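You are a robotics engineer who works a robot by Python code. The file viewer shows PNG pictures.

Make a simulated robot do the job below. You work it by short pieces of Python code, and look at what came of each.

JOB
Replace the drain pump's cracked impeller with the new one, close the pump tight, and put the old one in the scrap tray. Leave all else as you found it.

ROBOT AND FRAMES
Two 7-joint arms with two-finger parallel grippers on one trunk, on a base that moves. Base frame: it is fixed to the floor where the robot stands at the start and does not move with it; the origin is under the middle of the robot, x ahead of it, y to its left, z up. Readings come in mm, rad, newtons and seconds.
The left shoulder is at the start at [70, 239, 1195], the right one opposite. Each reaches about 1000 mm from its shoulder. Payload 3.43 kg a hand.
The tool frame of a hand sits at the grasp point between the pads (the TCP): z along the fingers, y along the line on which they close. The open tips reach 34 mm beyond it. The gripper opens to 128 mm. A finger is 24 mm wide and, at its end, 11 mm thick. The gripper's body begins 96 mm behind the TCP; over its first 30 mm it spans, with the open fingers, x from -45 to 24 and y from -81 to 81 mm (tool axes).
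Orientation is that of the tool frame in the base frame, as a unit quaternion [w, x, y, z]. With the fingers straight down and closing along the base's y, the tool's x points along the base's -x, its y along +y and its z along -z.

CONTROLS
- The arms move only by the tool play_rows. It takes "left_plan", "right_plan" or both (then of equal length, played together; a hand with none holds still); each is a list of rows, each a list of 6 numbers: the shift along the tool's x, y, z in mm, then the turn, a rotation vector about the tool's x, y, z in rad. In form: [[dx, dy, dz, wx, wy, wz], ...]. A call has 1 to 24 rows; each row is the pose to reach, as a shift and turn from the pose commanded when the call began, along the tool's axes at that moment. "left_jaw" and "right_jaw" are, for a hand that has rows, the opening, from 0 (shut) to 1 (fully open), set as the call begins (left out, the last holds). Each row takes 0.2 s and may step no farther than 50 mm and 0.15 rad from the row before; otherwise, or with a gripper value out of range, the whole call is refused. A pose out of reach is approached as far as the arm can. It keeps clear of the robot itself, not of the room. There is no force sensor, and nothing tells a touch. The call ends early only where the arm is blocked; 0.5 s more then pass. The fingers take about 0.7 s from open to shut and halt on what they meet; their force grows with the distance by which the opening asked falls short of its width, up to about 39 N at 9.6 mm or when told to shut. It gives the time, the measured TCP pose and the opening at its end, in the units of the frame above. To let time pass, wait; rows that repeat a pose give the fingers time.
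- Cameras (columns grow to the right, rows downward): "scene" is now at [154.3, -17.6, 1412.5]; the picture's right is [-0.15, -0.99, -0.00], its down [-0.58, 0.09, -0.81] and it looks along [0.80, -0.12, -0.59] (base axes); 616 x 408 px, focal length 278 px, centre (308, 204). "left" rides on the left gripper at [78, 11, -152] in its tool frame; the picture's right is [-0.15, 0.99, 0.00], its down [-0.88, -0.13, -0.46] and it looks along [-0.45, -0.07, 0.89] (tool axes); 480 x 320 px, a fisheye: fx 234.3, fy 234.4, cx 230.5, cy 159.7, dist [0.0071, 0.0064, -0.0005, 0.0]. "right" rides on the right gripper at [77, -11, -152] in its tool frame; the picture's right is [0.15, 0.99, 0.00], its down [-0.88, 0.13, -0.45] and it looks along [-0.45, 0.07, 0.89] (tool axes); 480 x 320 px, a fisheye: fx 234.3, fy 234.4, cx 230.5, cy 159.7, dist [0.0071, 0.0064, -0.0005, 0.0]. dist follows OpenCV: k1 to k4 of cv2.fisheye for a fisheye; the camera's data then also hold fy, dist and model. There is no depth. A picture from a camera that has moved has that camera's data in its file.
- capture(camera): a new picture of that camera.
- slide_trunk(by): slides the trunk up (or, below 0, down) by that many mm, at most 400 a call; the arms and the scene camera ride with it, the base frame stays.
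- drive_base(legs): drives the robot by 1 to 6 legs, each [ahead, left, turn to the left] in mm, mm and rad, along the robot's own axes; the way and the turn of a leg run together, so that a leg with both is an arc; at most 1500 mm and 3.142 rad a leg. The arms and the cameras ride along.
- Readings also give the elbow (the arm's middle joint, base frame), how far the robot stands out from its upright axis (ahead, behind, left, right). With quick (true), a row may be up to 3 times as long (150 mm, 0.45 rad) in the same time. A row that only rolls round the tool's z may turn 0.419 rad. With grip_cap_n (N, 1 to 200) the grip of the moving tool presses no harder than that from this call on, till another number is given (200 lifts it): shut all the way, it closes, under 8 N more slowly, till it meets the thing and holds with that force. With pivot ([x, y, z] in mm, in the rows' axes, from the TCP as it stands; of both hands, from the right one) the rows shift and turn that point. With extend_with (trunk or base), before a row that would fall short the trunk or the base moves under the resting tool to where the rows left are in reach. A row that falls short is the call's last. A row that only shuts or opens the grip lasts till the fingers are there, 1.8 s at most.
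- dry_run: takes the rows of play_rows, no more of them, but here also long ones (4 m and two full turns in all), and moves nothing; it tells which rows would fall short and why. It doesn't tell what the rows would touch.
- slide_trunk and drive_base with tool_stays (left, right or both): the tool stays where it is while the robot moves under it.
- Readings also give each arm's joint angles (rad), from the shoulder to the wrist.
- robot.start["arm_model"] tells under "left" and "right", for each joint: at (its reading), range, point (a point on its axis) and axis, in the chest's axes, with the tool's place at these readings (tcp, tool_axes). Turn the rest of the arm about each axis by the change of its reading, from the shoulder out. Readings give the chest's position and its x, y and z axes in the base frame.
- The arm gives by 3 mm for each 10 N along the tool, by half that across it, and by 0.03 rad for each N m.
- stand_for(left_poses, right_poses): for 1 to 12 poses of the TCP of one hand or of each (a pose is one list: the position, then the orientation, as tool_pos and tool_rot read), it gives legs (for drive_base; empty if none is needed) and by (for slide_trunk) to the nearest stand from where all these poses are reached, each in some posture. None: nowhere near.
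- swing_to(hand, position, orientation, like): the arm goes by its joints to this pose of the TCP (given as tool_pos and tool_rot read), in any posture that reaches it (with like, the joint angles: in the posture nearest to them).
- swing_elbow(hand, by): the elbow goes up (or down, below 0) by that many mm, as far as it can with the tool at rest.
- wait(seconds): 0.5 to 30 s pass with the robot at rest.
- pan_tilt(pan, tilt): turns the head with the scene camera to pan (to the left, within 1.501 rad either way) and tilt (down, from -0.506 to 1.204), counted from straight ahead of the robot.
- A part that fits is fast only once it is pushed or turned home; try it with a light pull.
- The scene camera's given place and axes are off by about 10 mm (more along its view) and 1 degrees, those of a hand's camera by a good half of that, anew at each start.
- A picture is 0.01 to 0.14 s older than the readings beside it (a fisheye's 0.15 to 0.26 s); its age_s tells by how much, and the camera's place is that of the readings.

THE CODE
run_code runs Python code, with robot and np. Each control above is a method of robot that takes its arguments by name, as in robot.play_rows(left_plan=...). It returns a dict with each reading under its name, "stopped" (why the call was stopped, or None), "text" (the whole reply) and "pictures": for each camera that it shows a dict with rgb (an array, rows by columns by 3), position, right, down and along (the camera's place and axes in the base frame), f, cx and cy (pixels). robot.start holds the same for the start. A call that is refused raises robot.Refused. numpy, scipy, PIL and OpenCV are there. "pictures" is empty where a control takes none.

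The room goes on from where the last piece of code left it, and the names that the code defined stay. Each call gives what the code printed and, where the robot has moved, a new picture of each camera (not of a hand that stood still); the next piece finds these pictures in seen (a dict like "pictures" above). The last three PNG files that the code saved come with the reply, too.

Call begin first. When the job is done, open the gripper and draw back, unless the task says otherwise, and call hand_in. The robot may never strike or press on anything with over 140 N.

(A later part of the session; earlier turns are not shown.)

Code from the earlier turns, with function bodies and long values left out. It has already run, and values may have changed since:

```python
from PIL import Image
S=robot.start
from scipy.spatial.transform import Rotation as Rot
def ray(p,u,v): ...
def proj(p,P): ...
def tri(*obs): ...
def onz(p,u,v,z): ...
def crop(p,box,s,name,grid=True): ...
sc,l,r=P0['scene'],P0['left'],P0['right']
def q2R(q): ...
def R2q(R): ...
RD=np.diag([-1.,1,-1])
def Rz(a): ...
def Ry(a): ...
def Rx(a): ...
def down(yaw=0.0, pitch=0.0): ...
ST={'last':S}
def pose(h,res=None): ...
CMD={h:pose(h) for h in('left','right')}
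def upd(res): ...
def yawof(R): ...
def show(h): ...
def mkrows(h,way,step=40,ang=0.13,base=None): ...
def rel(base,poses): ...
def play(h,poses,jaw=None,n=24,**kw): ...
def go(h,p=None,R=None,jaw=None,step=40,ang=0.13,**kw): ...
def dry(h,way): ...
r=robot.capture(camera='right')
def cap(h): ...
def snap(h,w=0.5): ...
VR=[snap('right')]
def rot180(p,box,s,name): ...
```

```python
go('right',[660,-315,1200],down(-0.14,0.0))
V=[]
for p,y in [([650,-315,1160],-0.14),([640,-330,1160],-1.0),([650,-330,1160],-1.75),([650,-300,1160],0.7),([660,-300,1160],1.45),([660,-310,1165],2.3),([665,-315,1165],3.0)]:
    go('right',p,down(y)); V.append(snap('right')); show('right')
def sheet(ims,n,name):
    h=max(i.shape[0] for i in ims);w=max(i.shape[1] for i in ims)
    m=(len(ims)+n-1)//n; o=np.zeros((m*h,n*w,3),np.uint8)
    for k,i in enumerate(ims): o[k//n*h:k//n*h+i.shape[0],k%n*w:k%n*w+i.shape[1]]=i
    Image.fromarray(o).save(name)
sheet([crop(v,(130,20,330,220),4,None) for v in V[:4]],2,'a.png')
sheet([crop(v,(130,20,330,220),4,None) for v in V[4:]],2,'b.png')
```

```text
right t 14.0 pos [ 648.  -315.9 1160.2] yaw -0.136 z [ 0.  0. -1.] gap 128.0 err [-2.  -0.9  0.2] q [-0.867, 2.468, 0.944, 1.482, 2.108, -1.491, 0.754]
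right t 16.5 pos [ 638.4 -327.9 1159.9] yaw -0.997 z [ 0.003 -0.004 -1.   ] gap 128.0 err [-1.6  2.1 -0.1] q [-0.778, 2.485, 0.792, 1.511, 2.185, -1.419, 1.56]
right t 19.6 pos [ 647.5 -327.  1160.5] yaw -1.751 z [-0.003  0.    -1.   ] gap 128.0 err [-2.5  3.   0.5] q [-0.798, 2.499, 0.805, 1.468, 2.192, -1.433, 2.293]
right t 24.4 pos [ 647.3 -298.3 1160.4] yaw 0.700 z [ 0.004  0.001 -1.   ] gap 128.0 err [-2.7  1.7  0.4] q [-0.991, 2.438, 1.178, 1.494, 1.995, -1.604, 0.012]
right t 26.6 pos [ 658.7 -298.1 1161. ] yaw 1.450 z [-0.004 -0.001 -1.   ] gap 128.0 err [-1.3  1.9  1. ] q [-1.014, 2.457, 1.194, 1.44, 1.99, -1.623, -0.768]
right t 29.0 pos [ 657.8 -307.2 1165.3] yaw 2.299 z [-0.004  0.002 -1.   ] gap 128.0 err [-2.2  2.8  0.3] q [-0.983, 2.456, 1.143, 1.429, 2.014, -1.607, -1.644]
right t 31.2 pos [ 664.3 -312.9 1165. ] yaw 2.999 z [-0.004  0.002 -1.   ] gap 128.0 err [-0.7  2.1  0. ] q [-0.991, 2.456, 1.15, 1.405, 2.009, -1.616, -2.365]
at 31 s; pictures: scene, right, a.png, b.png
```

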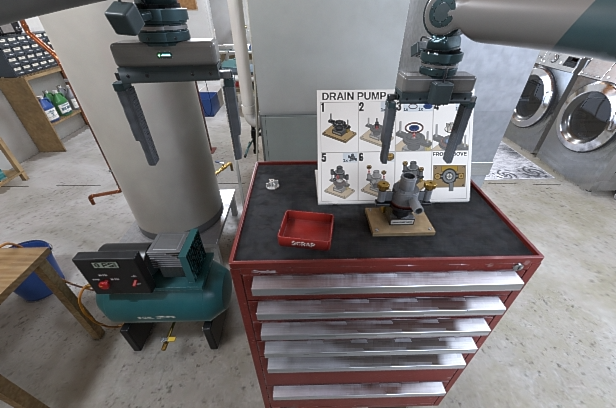

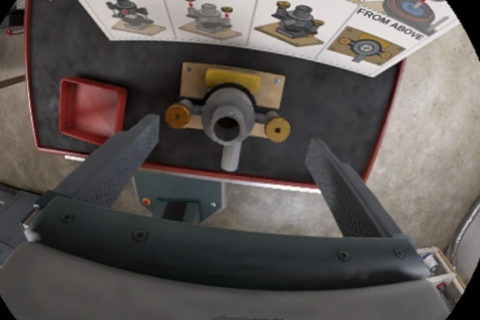

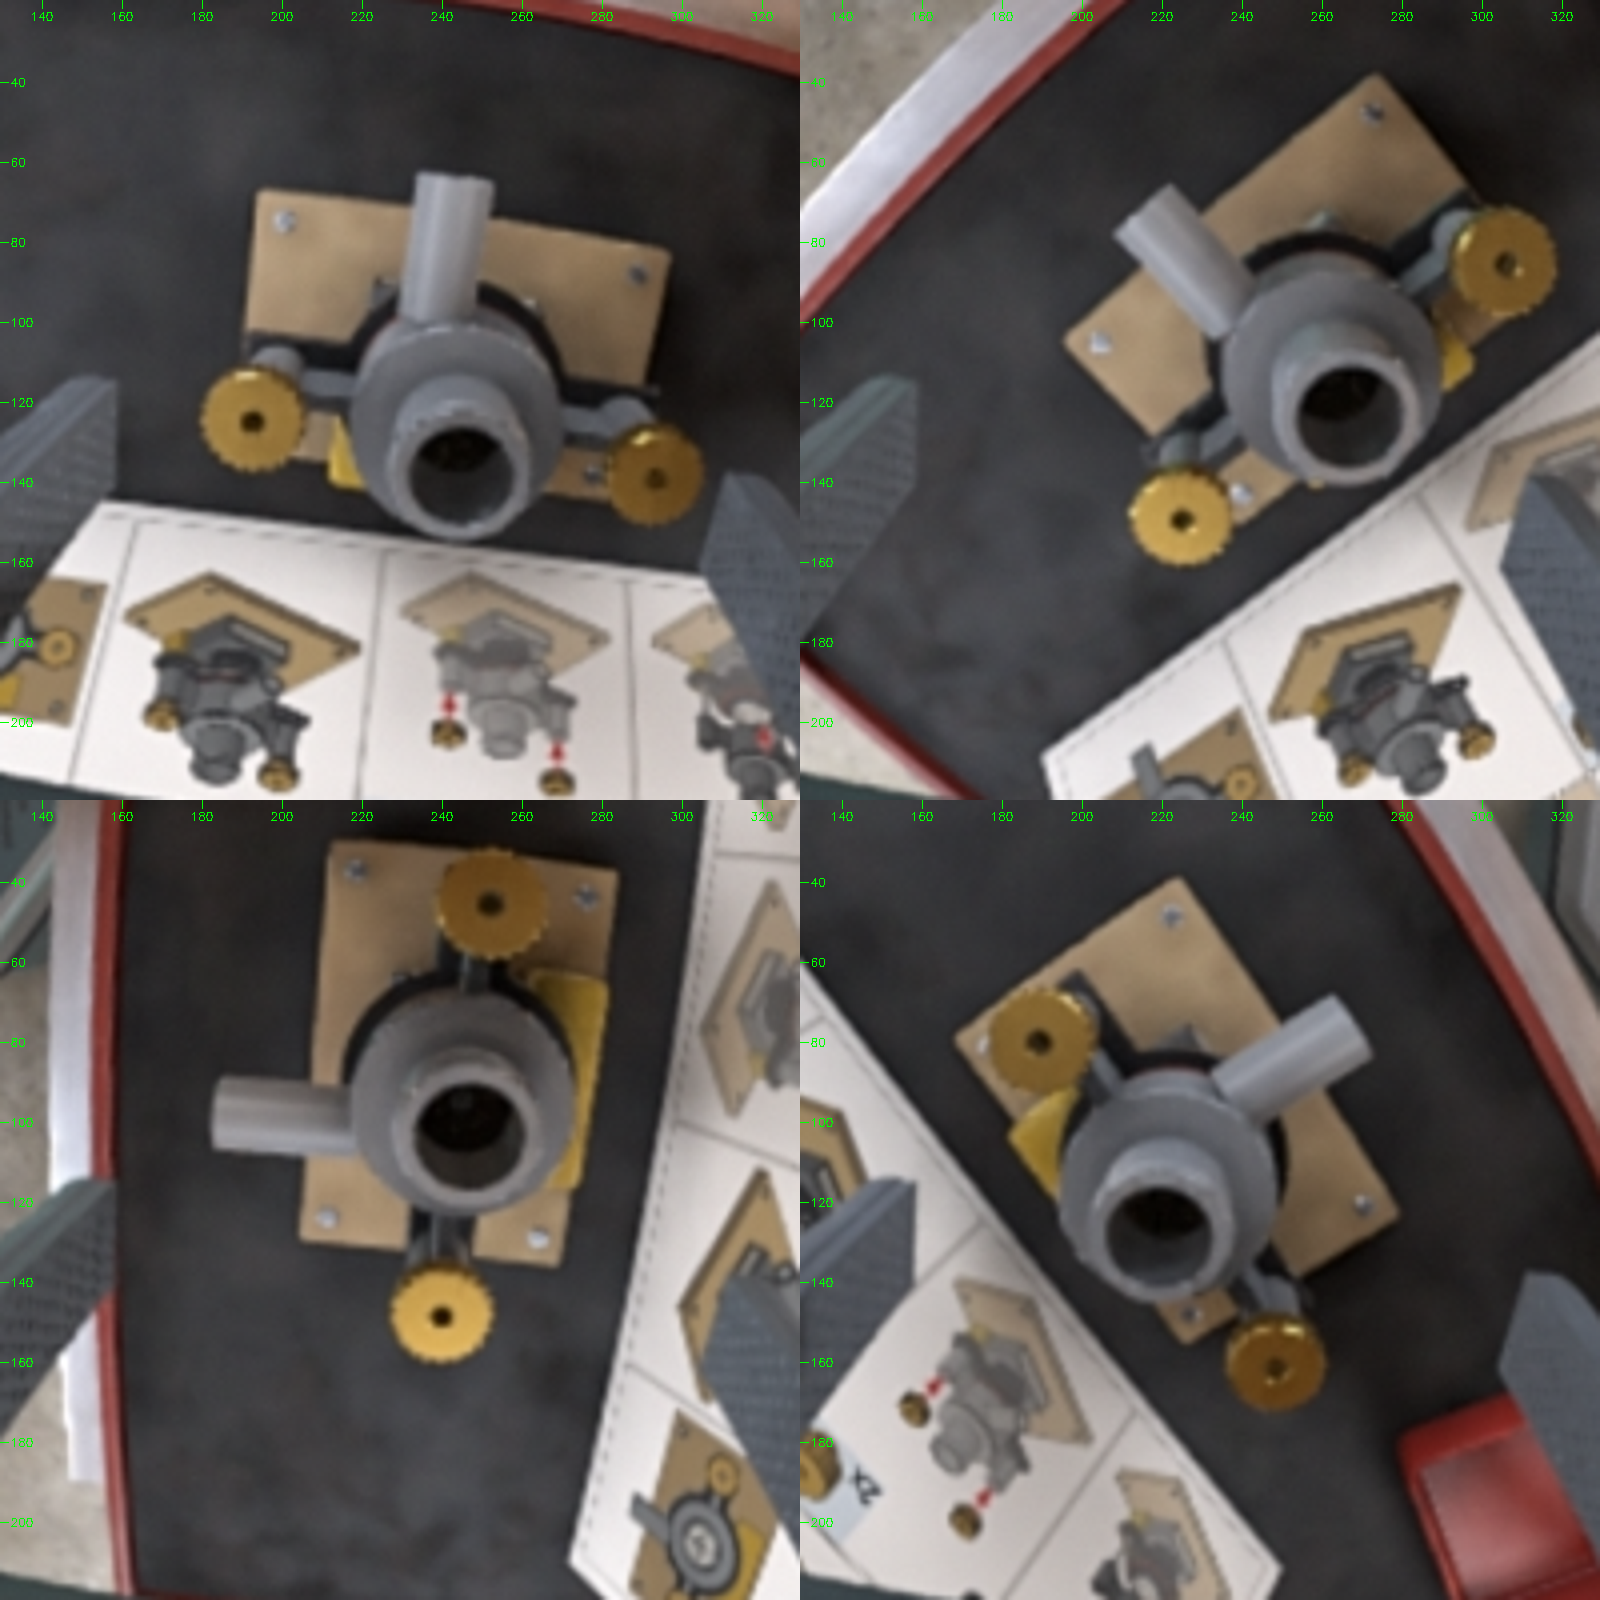

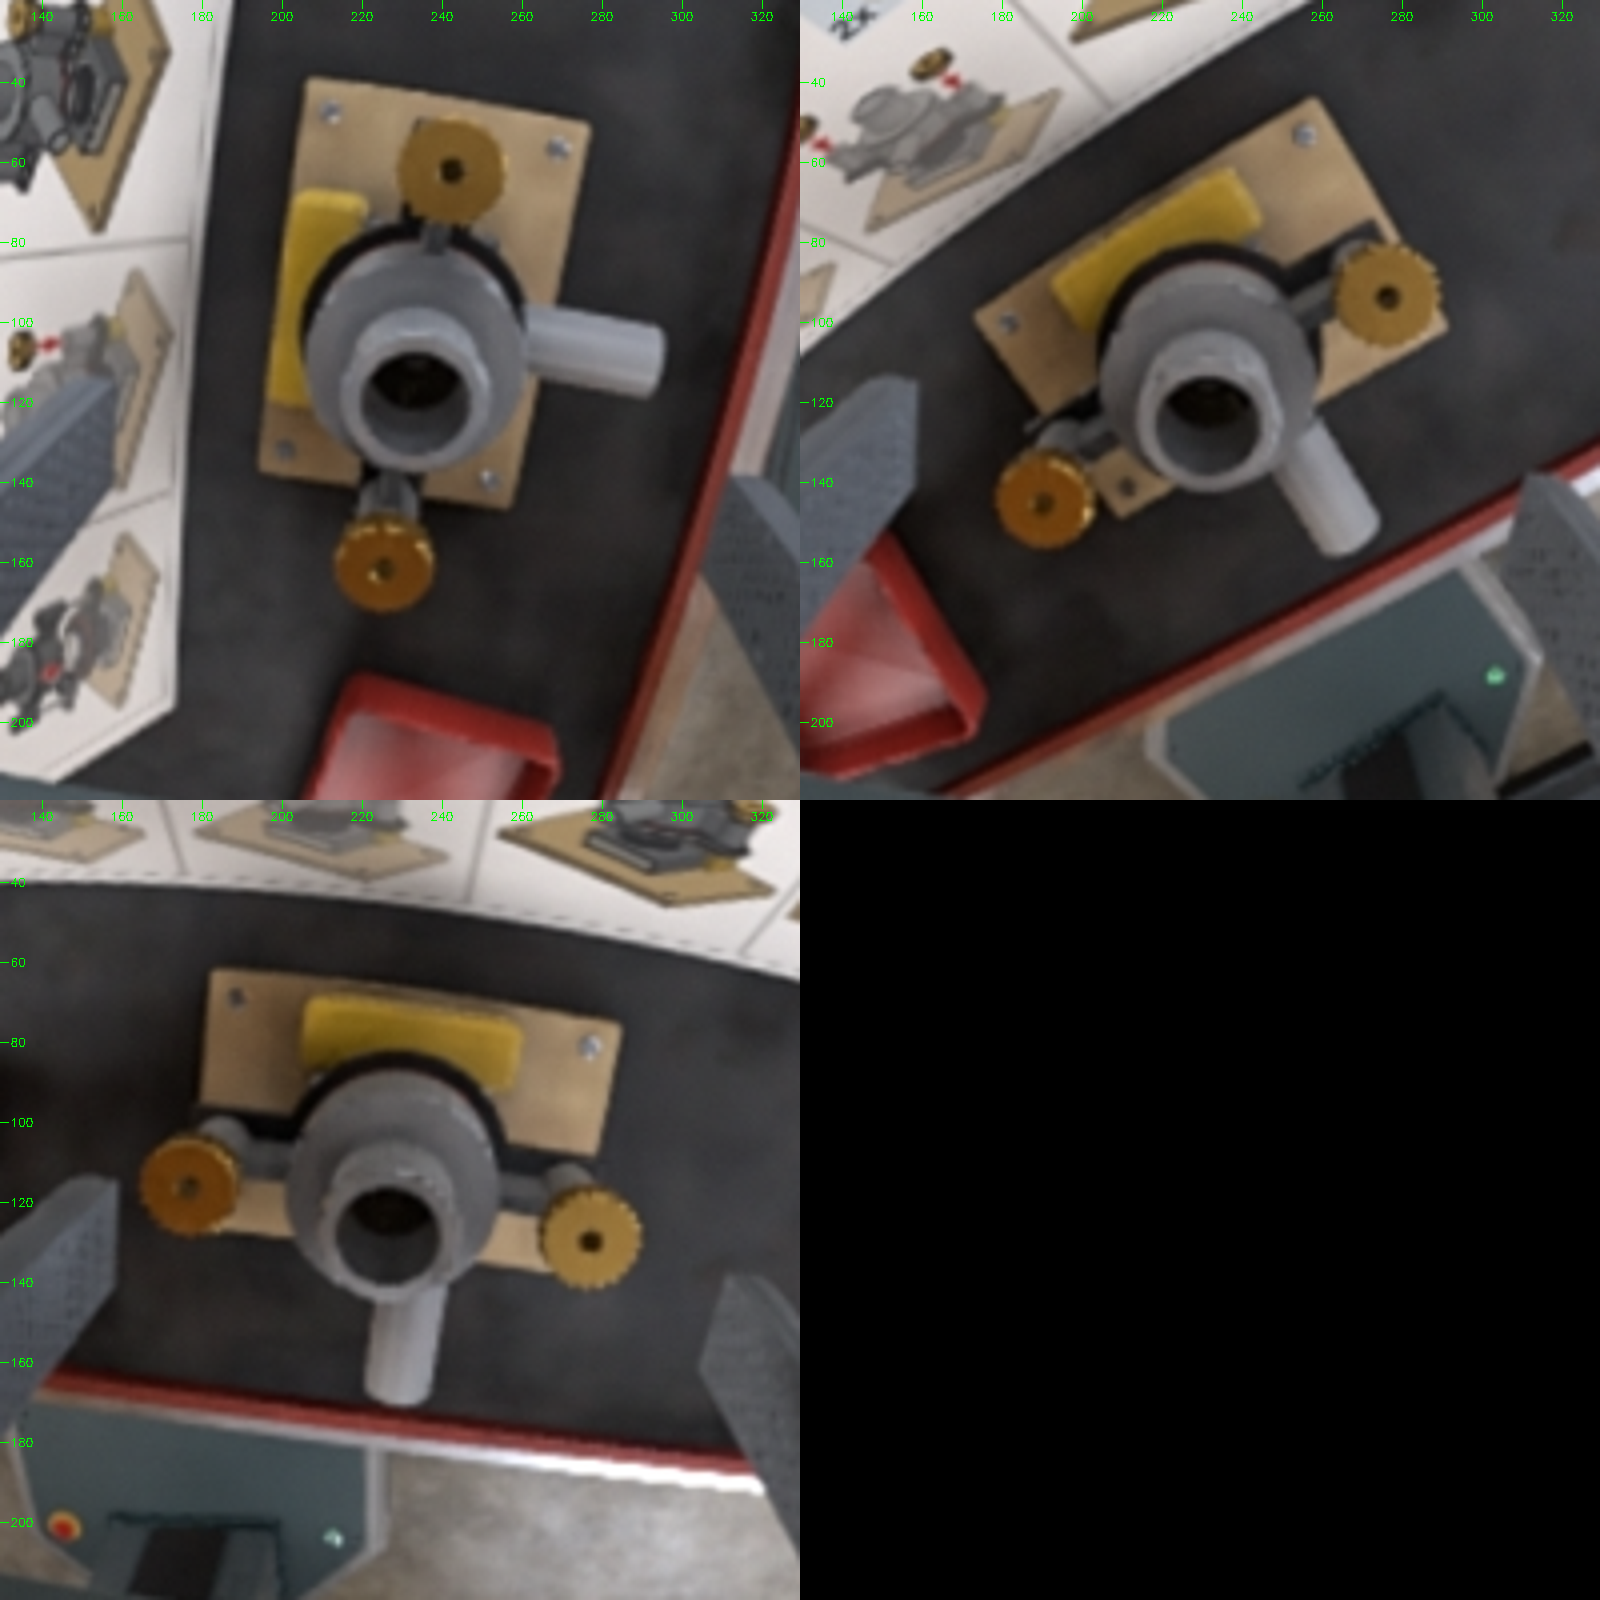

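```python
from scipy.optimize import least_squares
def sh(X,Y): return (130+(X%800)/4-.5,20+(Y%800)/4-.5)
raw=[dict(nR=(253,421),nL=(656,478),inl=(462,476),FR=(285,221),FL=(639,273),BL=(593,474)),
dict(nR=(1182,520),nL=(1506,264),inl=(1351,417),FR=(1101,343),FL=(1373,111),BR=(1241,493)),
dict(nL=(490,904),nR=(442,1316),inl=(469,1137),FL=(356,870),BL=(586,896),FR=(327,1218),BR=(538,1238)),
dict(nR=(1039,1042),nL=(1275,1367),inl=(1159,1236),FR=(1172,915),FL=(1362,1204),BL=(1189,1314)),
dict(nR=(452,171),nL=(384,570),inl=(415,404),BR=(331,112),FR=(559,148),BL=(286,449),FL=(490,480)),
dict(nR=(1388,297),nL=(1043,503),inl=(1207,426),BR=(1304,135),BL=(1009,323),FL=(1127,487)),
dict(nL=(189,1187),nR=(591,1241),inl=(388,1237),BL=(236,997),BR=(590,1046))]
OBS=[(V[i],{k:sh(*v) for k,v in d.items()}) for i,d in enumerate(raw)]
OBS.append((VR[0],{k:(60+x/4-.5,20+y/4-.5) for k,(x,y) in dict(nR=(633,551),nL=(906,589),inl=(772,606),FR=(643,322),FL=(924,368)).items()}))
f180=lambda d:{k:(60+(1440-x)/4-.5,(1000-y)/4-.5) for k,(x,y) in d.items()}
OBS.append((VR[1],f180(dict(nL=(172,791),nR=(536,901),inl=(319,814),BR=(616,929)))))
OBS.append((VR[2],f180(dict(nL=(660,931),nR=(1084,965),inl=(891,930),BR=(997,971)))))
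def camR(p): return np.c_[p['right'],p['down'],p['along']]
for p,_ in OBS:
    t,R=p['tool']; print(R.T@(p['position']-t),(R.T@camR(p))[:,2])
def corr(p,m):
    R=camR(p); q=dict(p); q['position']=p['position']+R@m[:3]
    R2=R@Rot.from_rotvec(m[3:6]).as_matrix(); q['right'],q['down'],q['along']=R2.T; return q
def bundle(OBS,m0=np.zeros(6),sp=0.7,sr=0.002,pm=(5,5,5,.01,.01,.01)):
    names=sorted({k for _,d in OBS for k in d})
    X0=np.array([tri(*[(p,*d[k]) for p,d in OBS if k in d])[0] for k in names])
    n=len(names)
    def f(x):
        m=x[:6];X=x[6:6+3*n].reshape(-1,3);e=x[6+3*n:].reshape(-1,6);r=[]
        for (p,d),ee in zip(OBS,e):
            q=corr(corr(p,m),ee)
            for k,uv in d.items(): r+=list((proj(q,X[names.index(k)])-uv)/0.35)
        return np.r_[r,(m-m0)/np.array(pm),(e[:,:3]/sp).ravel(),(e[:,3:]/sr).ravel()]
    s=least_squares(f,np.r_[m0,X0.ravel(),np.zeros(6*len(OBS))],x_scale='jac')
    sd=np.sqrt(np.diag(np.linalg.inv(s.jac.T@s.jac)))
    no=sum(2*len(d) for _,d in OBS)
    print('rms px',np.sqrt(np.mean(s.fun[:no]**2))*.35,'mount',s.x[:3],s.x[3:6]*1000,'sd',sd[:3],sd[3:6]*1000)
    X=dict(zip(names,s.x[6:6+3*n].reshape(-1,3)))
    for i,k in enumerate(names): print(k,X[k],sd[6+3*i:9+3*i])
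    return s.x[:6],X,s.x[6+3*n:].reshape(-1,6)
mR,X,E=bundle(OBS); print(E*[1,1,1,1000,1000,1000])
print(np.linalg.norm(X['nL']-X['nR']),(X['nL']+X['nR'])/2)
```

```text
[  77.837  -11.666 -153.3  ] [-0.453  0.067  0.889]
[  77.025  -10.241 -154.148] [-0.449  0.064  0.891]
[  77.133  -10.899 -152.789] [-0.451  0.066  0.89 ]
[  76.628   -9.549 -151.476] [-0.451  0.067  0.89 ]
[  78.793  -11.279 -152.917] [-0.452  0.066  0.89 ]
[  77.751  -11.367 -152.804] [-0.451  0.07   0.89 ]
[  75.759  -10.693 -153.396] [-0.451  0.068  0.89 ]
[  78.084  -11.323 -153.821] [-0.45   0.067  0.891]
[  77.076  -11.132 -152.303] [-0.453  0.067  0.889]
[  77.772  -11.096 -152.003] [-0.451  0.069  0.89 ]
rms px 0.2002232196350799 mount [-1.17   2.906  6.605] [  4.263 -12.529  -8.193] sd [0.48  0.941 1.269] [2.266 2.229 3.317]
BL [ 707.214 -246.342  971.646] [0.676 0.702 2.853]
BR [ 690.804 -373.842  973.432] [0.574 0.583 2.672]
FL [ 627.756 -236.147  971.169] [0.54  0.672 2.573]
FR [ 611.15  -363.879  972.765] [0.51  0.573 2.501]
inl [ 659.268 -305.017 1096.25 ] [0.352 0.314 1.759]
nL [ 666.224 -251.331 1077.374] [0.447 0.502 1.86 ]
nR [ 652.363 -359.063 1077.384] [0.385 0.43  1.831]
[[ 0.661 -0.215  0.149 -0.071  0.899  0.158]
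 [-0.393 -0.348  0.704 -0.849  0.005  0.088]
 [ 0.102  0.247 -0.047 -0.31   0.141  0.709]
 [-0.283  0.374 -0.814 -0.001  0.231 -0.311]
 [ 0.434  0.206  0.411 -1.098  0.633 -0.579]
 [ 0.027 -0.144 -0.281  0.977 -0.717 -0.229]
 [-0.187 -0.517  0.244  0.06  -0.076  0.054]
 [-0.329  0.15  -0.004 -0.198 -0.877 -0.871]
 [ 0.046 -0.125  0.024  0.23   0.631  0.222]
 [-0.1    0.429 -0.256  1.431 -1.37   0.431]]
108.619795288603 [ 659.293 -305.197 1077.379]
at 31 s; pictures: none, as the robot has not moved
```

```python
_=bundle(OBS,sp=0.01,sr=0.00005)
cpos=np.mean([p['tool'][1].T@(p['position']-p['tool'][0]) for p,_ in OBS],0)
cR=Rot.from_matrix([p['tool'][1].T@camR(p) for p,_ in OBS]).mean().as_matrix()
print(cpos,cR)
def fromtool(p):
    q=dict(p);t,R=p['tool'];q['position']=t+R@cpos;q['right'],q['down'],q['along']=(R@cR).T;return q
_=bundle([(fromtool(p),d) for p,d in OBS],sp=0.01,sr=0.00005)
for i in range(3):
    p=snap('right'); print(p['position'],p['along'],p['tool'][0],ST['last']['chest position'])
```

```text
rms px 0.41205508248140105 mount [-1.001  2.977  6.196] [  4.097 -13.009  -8.648] sd [0.294 0.449 0.338] [1.687 1.03  1.019]
BL [ 707.098 -246.492  971.823] [0.315 0.382 1.543]
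BR [ 690.852 -373.916  973.438] [0.249 0.268 1.12 ]
FL [ 627.721 -235.979  970.738] [0.228 0.332 1.234]
FR [ 611.23  -364.164  971.8  ] [0.241 0.283 1.24 ]
inl [ 659.245 -305.016 1096.317] [0.129 0.116 0.499]
nL [ 666.193 -251.232 1077.405] [0.16  0.179 0.545]
nR [ 652.342 -359.152 1077.486] [0.141 0.15  0.526]
[  77.386  -10.925 -152.896] [[ 0.147 -0.88  -0.451]
 [ 0.989  0.13   0.067]
 [-0.    -0.456  0.89 ]]
rms px 0.459593244876687 mount [-0.533  3.329  7.189] [  5.265 -15.008  -6.114] sd [0.292 0.446 0.34 ] [1.691 1.033 1.017]
BL [ 707.624 -246.39   971.602] [0.317 0.383 1.557]
BR [ 690.782 -373.333  974.026] [0.248 0.267 1.121]
FL [ 628.211 -236.373  972.95 ] [0.226 0.329 1.225]
FR [ 611.43  -363.461  973.808] [0.239 0.281 1.231]
inl [ 659.52  -304.825 1096.744] [0.129 0.116 0.497]
nL [ 666.631 -251.32  1077.839] [0.159 0.178 0.543]
nR [ 652.473 -358.661 1077.927] [0.14  0.149 0.525]
[ 741.4 -313.5 1318.1] [-0.46  -0.001 -0.888] [ 664.3 -313.  1165. ] [6.0, -1.8, 1193.6]
[ 741.5 -313.5 1318.1] [-0.46  -0.001 -0.888] [ 664.3 -313.  1165. ] [6.0, -1.8, 1193.6]
[ 741.5 -313.5 1318.1] [-0.46  -0.001 -0.888] [ 664.3 -313.  1165. ] [6.0, -1.8, 1193.6]
at 33 s; pictures: scene
```

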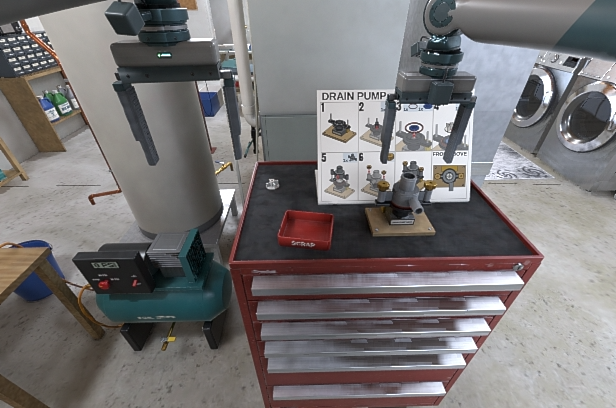

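```python
go('right',[640,-315,1220],down(1.5)); go('right',[470,-350,1220],down(0.0)); show('right')
r=robot.stand_for(left_poses=[[880,-9,1000]+R2q(down(-0.14)),[880,-9,1100]+R2q(down(-0.14)),[659,-305,1100]+R2q(down(-0.14))],right_poses=[[659,-305,1100]+R2q(down(-0.14))])
print(r['text'])
r=upd(robot.drive_base(legs=[[115,-25,-0.125]])); print(r['text'])
upd(robot.wait(seconds=1))
CMD={h:pose(h) for h in('left','right')}
```

```text
right t 38.6 pos [ 468.6 -347.9 1218.8] yaw 0.000 z [ 0.002 -0.002 -1.   ] gap 128.0 err [-1.4  2.1 -1.2] q [-0.302, 2.325, 0.579, 1.967, 2.285, -1.438, 0.684]
legs: [[225.0, -75.0, 0.0]]
by: 0.0
t: 40.7
left_tool_pos: [734.1, 15.4, 1231.3]
left_tool_rot: [0.0, 0.062, 0.998, 0.001]
left_finger_gap: 127.9
left_joint angles: [2.08, 0.447, -1.632, 1.475, -1.127, 1.772, -2.084]
left_elbow: [575.8, 307.7, 1389.8]
right_tool_pos: [533.1, -434.9, 1219.9]
right_tool_rot: [0.001, 0.061, 0.998, -0.001]
right_finger_gap: 128.0
right_joint angles: [-0.3, 2.323, 0.579, 1.967, 2.286, -1.44, 0.684]
right_elbow: [229.9, -587.0, 1481.6]
trunk travel left (down, up): [-676.0, 264.0]
robot x, y, heading: [108.7, -36.9, -0.124]
stands out: [664.0, 299.0, 469.0, 629.0]
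chest position: [114.7, -33.6, 1196.1]
chest axes: [[0.9924, -0.1231, -0.003], [0.1231, 0.9924, 0.0006], [0.0029, -0.0009, 1.0]]
head pan, tilt: [-0.148, 0.621]
at 42 s; pictures: scene, right, left
```

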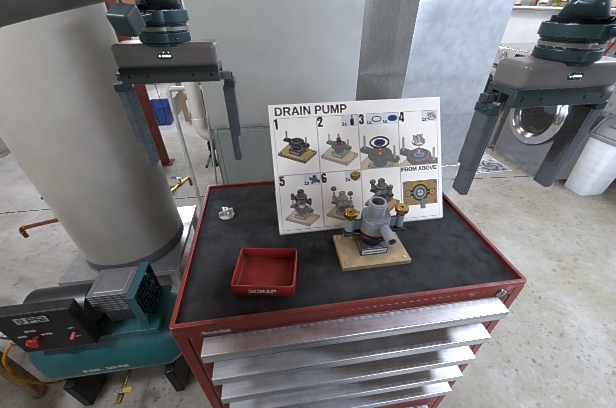

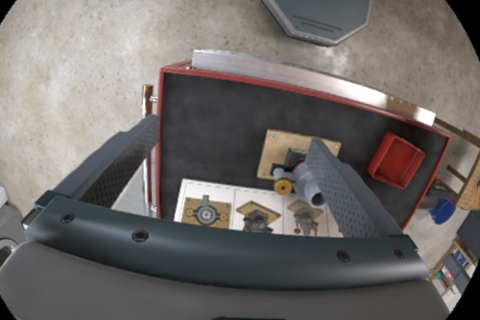

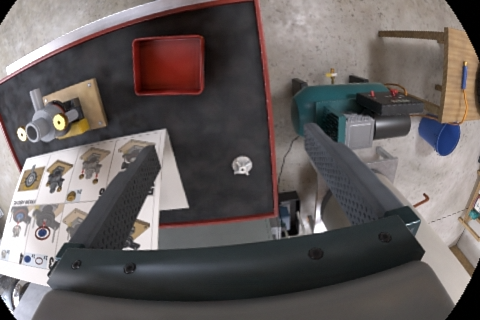

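```python
dry('left',[([880,-9,1100],down(-0.125)),([880,-9,995],down(-0.125)),([880,-9,1150],down(-0.125)),([659,-100,1180],down(-0.125)),([659,-305,1180],down(-0.125)),([659,-305,1060],down(-0.125))])
r=robot.stand_for(left_poses=[[880,-9,1000]+R2q(down(-0.14)),[880,-9,1100]+R2q(down(-0.14))]);print(r['text'])
r=robot.stand_for(left_poses=[[659,-305,1100]+R2q(down(-0.14))]);print(r['text'])
dry('right',[([659,-305,1180],down(-0.125)),([659,-305,1060],down(-0.125)),([666,-251,1100],down(-0.125)),([650,-65,1100],down(-0.125)),([650,-65,1010],down(-0.125))])
```

```text
every row is in reach
legs: [[75.0, -75.0, 0.0]]
by: 100.0
legs: [[75.0, -75.0, 0.0]]
by: 0.0
right hand would fall short: row 4, 5 (row 4: joint 1, 2 at its end (1 is at the shoulder); short by 187.0 mm and 0.0 rad; another posture of the arm reaches the last pose; with extend_with the robot looks for a place from which the rows are in reach)
at 42 s; pictures: scene
```

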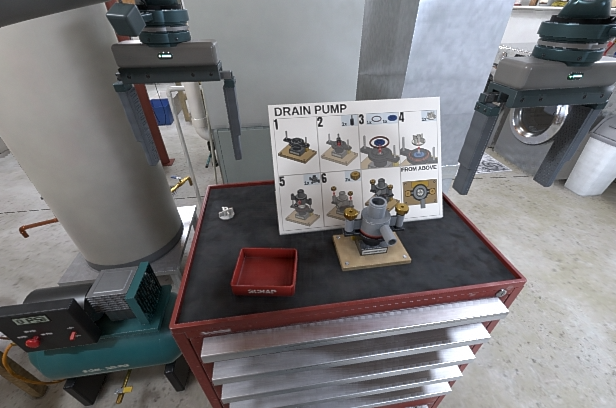

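```python
W=[]
go('left',[860,0,1150],down(-0.125))
for p,y in [([865,-5,1050],-0.125),([865,0,1050],-1.3),([860,0,1050],0.8)]:
    go('left',p,down(y)); W.append(snap('left')); show('left')
ims=[]
for w in W:
    u,v=proj(w,[875,-9,975]); ims.append(crop(w,(u-40,v-40,u+40,v+40),8,None)); print(int(u-40),int(v-40))
sheet(ims,3,'a.png')
```

```text
left t 45.5 pos [ 867.6   -7.6 1050.6] yaw -0.124 z [-0.002  0.002 -1.   ] gap 127.9 err [ 2.6 -2.6  0.6] q [1.784, 0.295, -1.73, 1.094, -1.349, 1.58, -2.356]
left t 48.0 pos [ 866.4   -3.7 1049.9] yaw -0.784 z [ 0.002  0.004 -1.   ] gap 127.9 err [ 1.4 -3.7 -0.1] q [1.66, 0.311, -1.477, 1.112, -1.553, 1.716, -2.998]
left t 52.7 pos [ 862.6   -6.8 1051.4] yaw 1.317 z [ 0.001 -0.002 -1.   ] gap 127.9 err [ 2.6 -6.8  1.4] q [1.663, 0.314, -1.482, 1.133, -1.545, 1.71, -0.88]
189 93
195 93
176 88
at 53 s; pictures: scene, left, a.png
```

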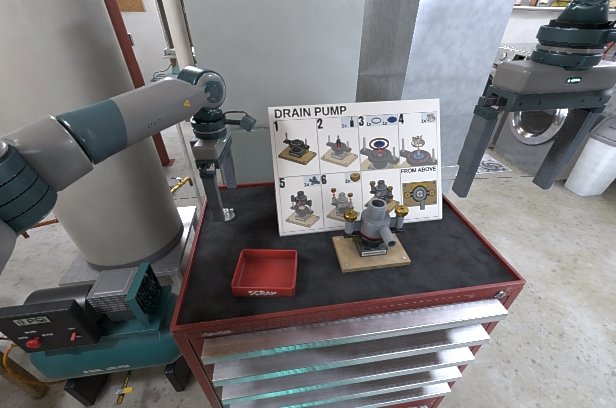

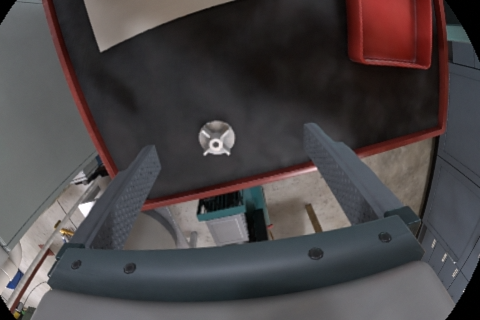

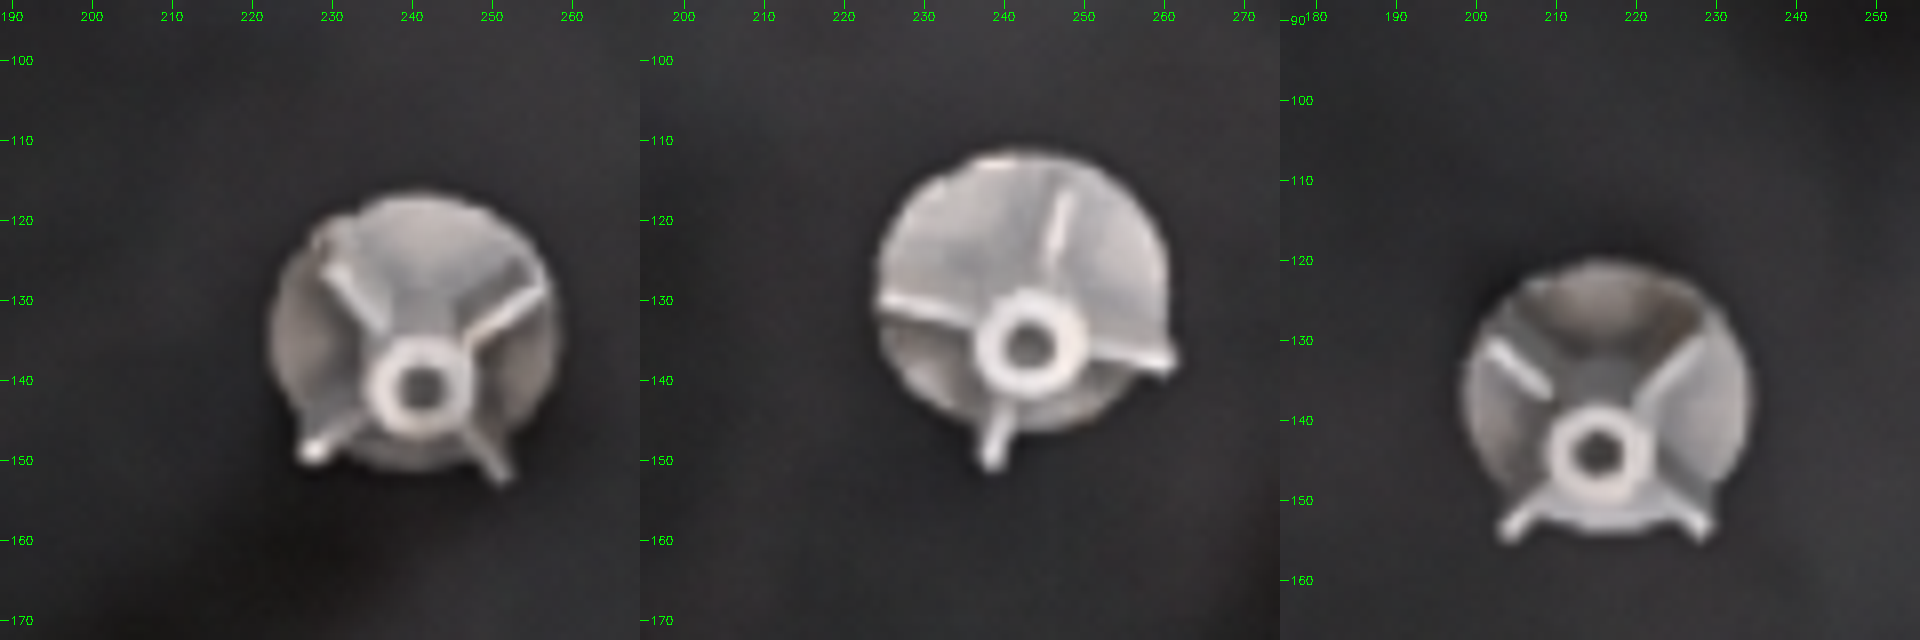

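```python
def rerr(h):
    p,R=pose(h); return p-CMD[h][0],Rot.from_matrix(R@CMD[h][1].T).as_rotvec()
class Short(Exception): pass
def play(h,poses,jaw=None,n=24,tol=8,atol=0.06,**kw):
    res=None
    for i in range(0,len(poses),n):
        ch=poses[i:i+n]
        a={h+'_plan':rel(CMD[h],ch)}
        if jaw is not None: a[h+'_jaw']=float(jaw)
        res=upd(robot.play_rows(**a,**kw))
        CMD[h]=ch[-1]
        e,w=rerr(h)
        extra=[k for k in res if k not in S]
        if res.get('stopped') or 'short' in res['text'] or 'block' in res['text']:
            print(res['text']); CMD[h]=pose(h); raise Short()
        if np.linalg.norm(e)>tol or np.linalg.norm(w)>atol:
            print('OFF',e,w,extra); print(res['text']); raise Short()
    return res
def snap(h,w=0.5):
    upd(robot.wait(seconds=w)); p=cap(h); p['tool']=pose(h); return p
CMD['left']=pose('left')
go('left',[850,0,1150],down(0.0))
go('left',[680,-50,1180],down(-0.125))
go('right',[500,-560,1220],down(-0.125))
WL=[]
for p,y in [([650,-300,1165],-0.125),([650,-300,1160],0.8),([655,-300,1160],1.8),([660,-305,1165],3.0)]:
    go('left',p,down(y)); WL.append(snap('left')); show('left')
sheet([crop(v,(130,20,330,220),4,None) for v in WL],2,'a.png')
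```

```text
left t 61.3 pos [ 649.  -299.  1166.1] yaw -0.128 z [-0.002  0.    -1.   ] gap 127.9 err [-1.   1.   1.1] q [1.923, -0.202, -1.499, 1.108, -1.26, 1.721, -1.799]
left t 64.0 pos [ 649.3 -298.3 1158.5] yaw 0.799 z [-0.003  0.001 -1.   ] gap 127.9 err [-0.7  1.7 -1.5] q [1.957, -0.201, -1.573, 1.114, -1.196, 1.663, -0.888]
left t 66.7 pos [ 654.  -298.8 1158.9] yaw 1.799 z [ 0.002  0.003 -1.   ] gap 127.9 err [-1.   1.2 -1.1] q [2.016, -0.206, -1.682, 1.1, -1.094, 1.593, 0.068]
left t 69.8 pos [ 658.6 -304.2 1163.1] yaw 2.997 z [-0.002  0.004 -1.   ] gap 127.9 err [-1.4  0.8 -1.9] q [2.101, -0.241, -1.834, 1.056, -0.935, 1.513, 1.189]
at 70 s; pictures: scene, right, left, a.png
```

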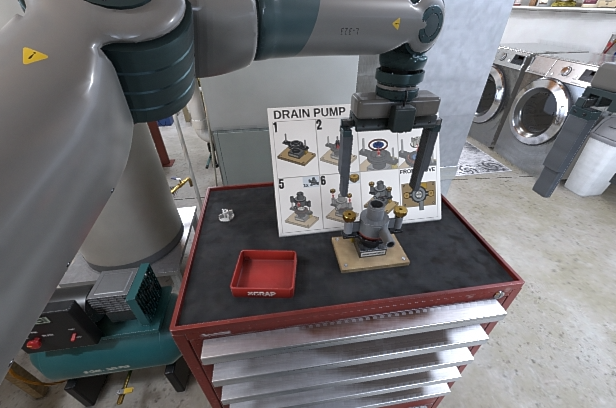

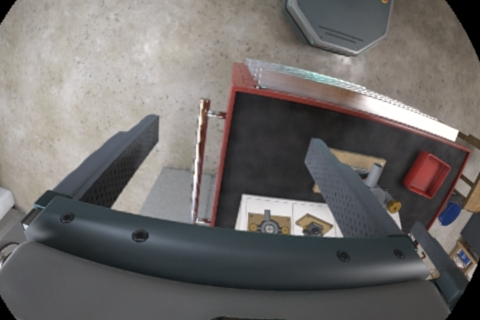

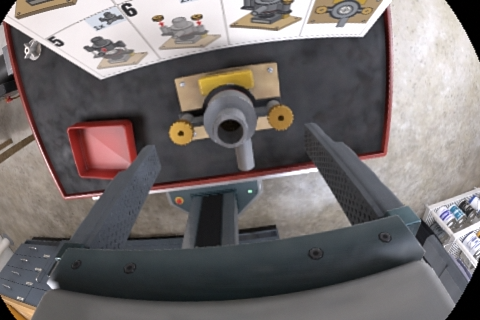

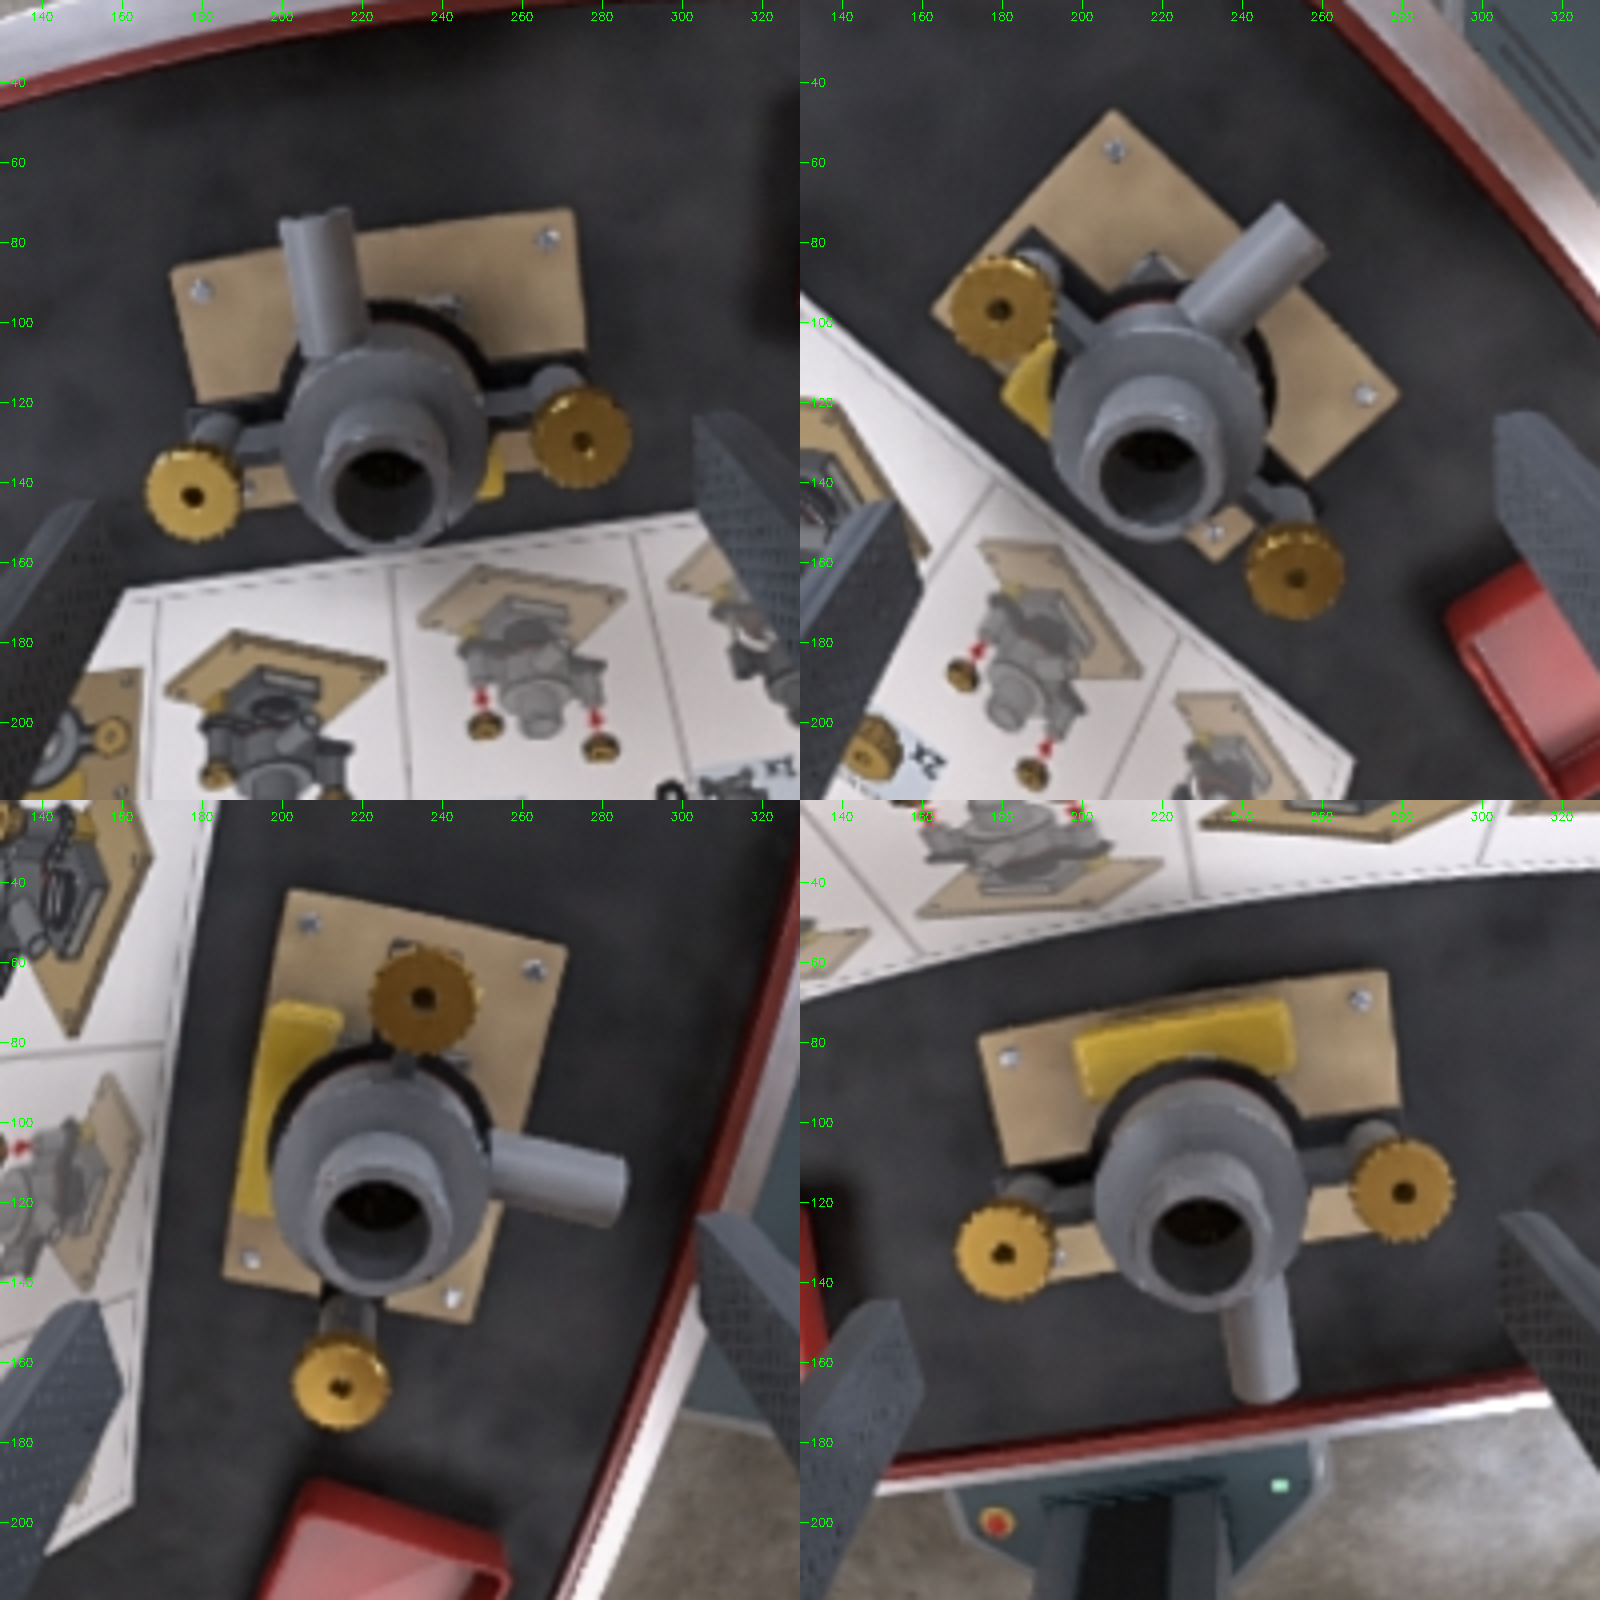

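```python
rawL=[dict(nR=(193,496),nL=(582,441),inl=(383,495),FR=(201,291),FL=(547,238)),
dict(nR=(999,310),nL=(1296,578),inl=(1150,476),FR=(1115,150),FL=(1366,394),BL=(1214,532)),
dict(nR=(423,998),nL=(341,1387),inl=(377,1228),BR=(310,922),FR=(534,971),BL=(251,1259),FL=(453,1298)),
dict(nL=(1003,1253),nR=(1403,1192),inl=(1201,1246),BL=(1009,1057),BR=(1361,999))]
OBL=[(WL[i],{k:sh(*v) for k,v in d.items()}) for i,d in enumerate(rawL)]
mL,XL,E=bundle(OBL)
go('left',[600,-200,1200],down(1.4)); go('left',[560,-200,1180],down(-0.5)); show('left')
dry('left',[([600,-260,1150],down(-0.5,1.5)),([640,-295,1145],down(-0.5,1.5))])
```

```text
rms px 0.0877549234496709 mount [0.468 0.165 0.026] [4.482 3.612 1.23 ] sd [1.055 4.657 4.904] [8.272 4.913 8.868]
BL [ 708.247 -246.506  976.011] [ 3.539  3.61  22.945]
BR [ 691.885 -374.13   974.812] [ 2.612  4.857 22.784]
FL [ 628.753 -236.27   976.394] [ 1.896  4.161 22.748]
FR [ 612.6   -363.258  976.24 ] [ 2.867  4.166 22.581]
inl [ 660.482 -305.246 1101.561] [ 0.618  0.598 13.763]
nL [ 667.385 -251.847 1082.555] [ 1.031  2.907 15.01 ]
nR [ 653.667 -358.258 1082.226] [ 0.79   3.531 15.008]
left t 76.6 pos [ 559.1 -197.3 1180.1] yaw -0.504 z [-0.001  0.002 -1.   ] gap 127.9 err [-0.9  2.7  0.1] q [1.902, 0.037, -1.36, 1.674, -1.213, 1.747, -1.819]
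every row is in reach
at 77 s; pictures: scene, left
```

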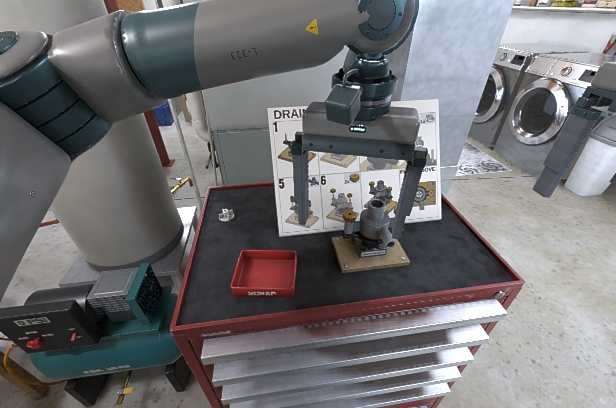

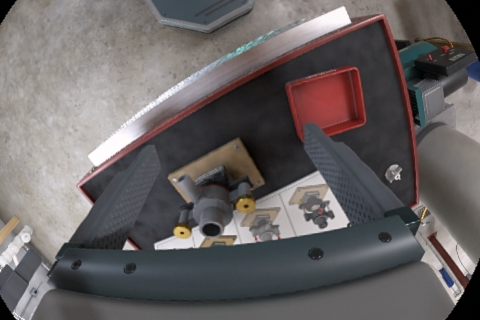

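```python
WL.append(snap('left'))
go('left',[590,-250,1175],down(-0.5,0.75)); WL.append(snap('left')); show('left'); print(ST['last']['left_elbow'])
go('left',[620,-283,1150],down(-0.5,1.45)); WL.append(snap('left')); show('left'); print(ST['last']['left_elbow'])
crop(WL[-1],(130,0,350,160),7,'a.png')
crop(WL[-2],(130,0,350,180),6,'b.png')
```

```text
left t 79.3 pos [ 588.8 -248.6 1174.3] yaw -0.503 z [ 0.6   -0.32  -0.733] gap 127.9 err [-1.2  1.4 -0.7] q [1.986, 0.033, -1.503, 2.056, -1.915, 1.531, -1.442]
[597.4, 130.4, 1373.3]
left t 81.6 pos [ 618.1 -282.4 1150.4] yaw -0.504 z [ 0.873 -0.472 -0.123] gap 127.9 err [-1.9  0.6  0.4] q [1.99, -0.141, -1.937, 2.194, -2.765, 1.731, -0.958]
[585.8, 58.5, 1358.5]
at 82 s; pictures: scene, left, a.png, b.png
```

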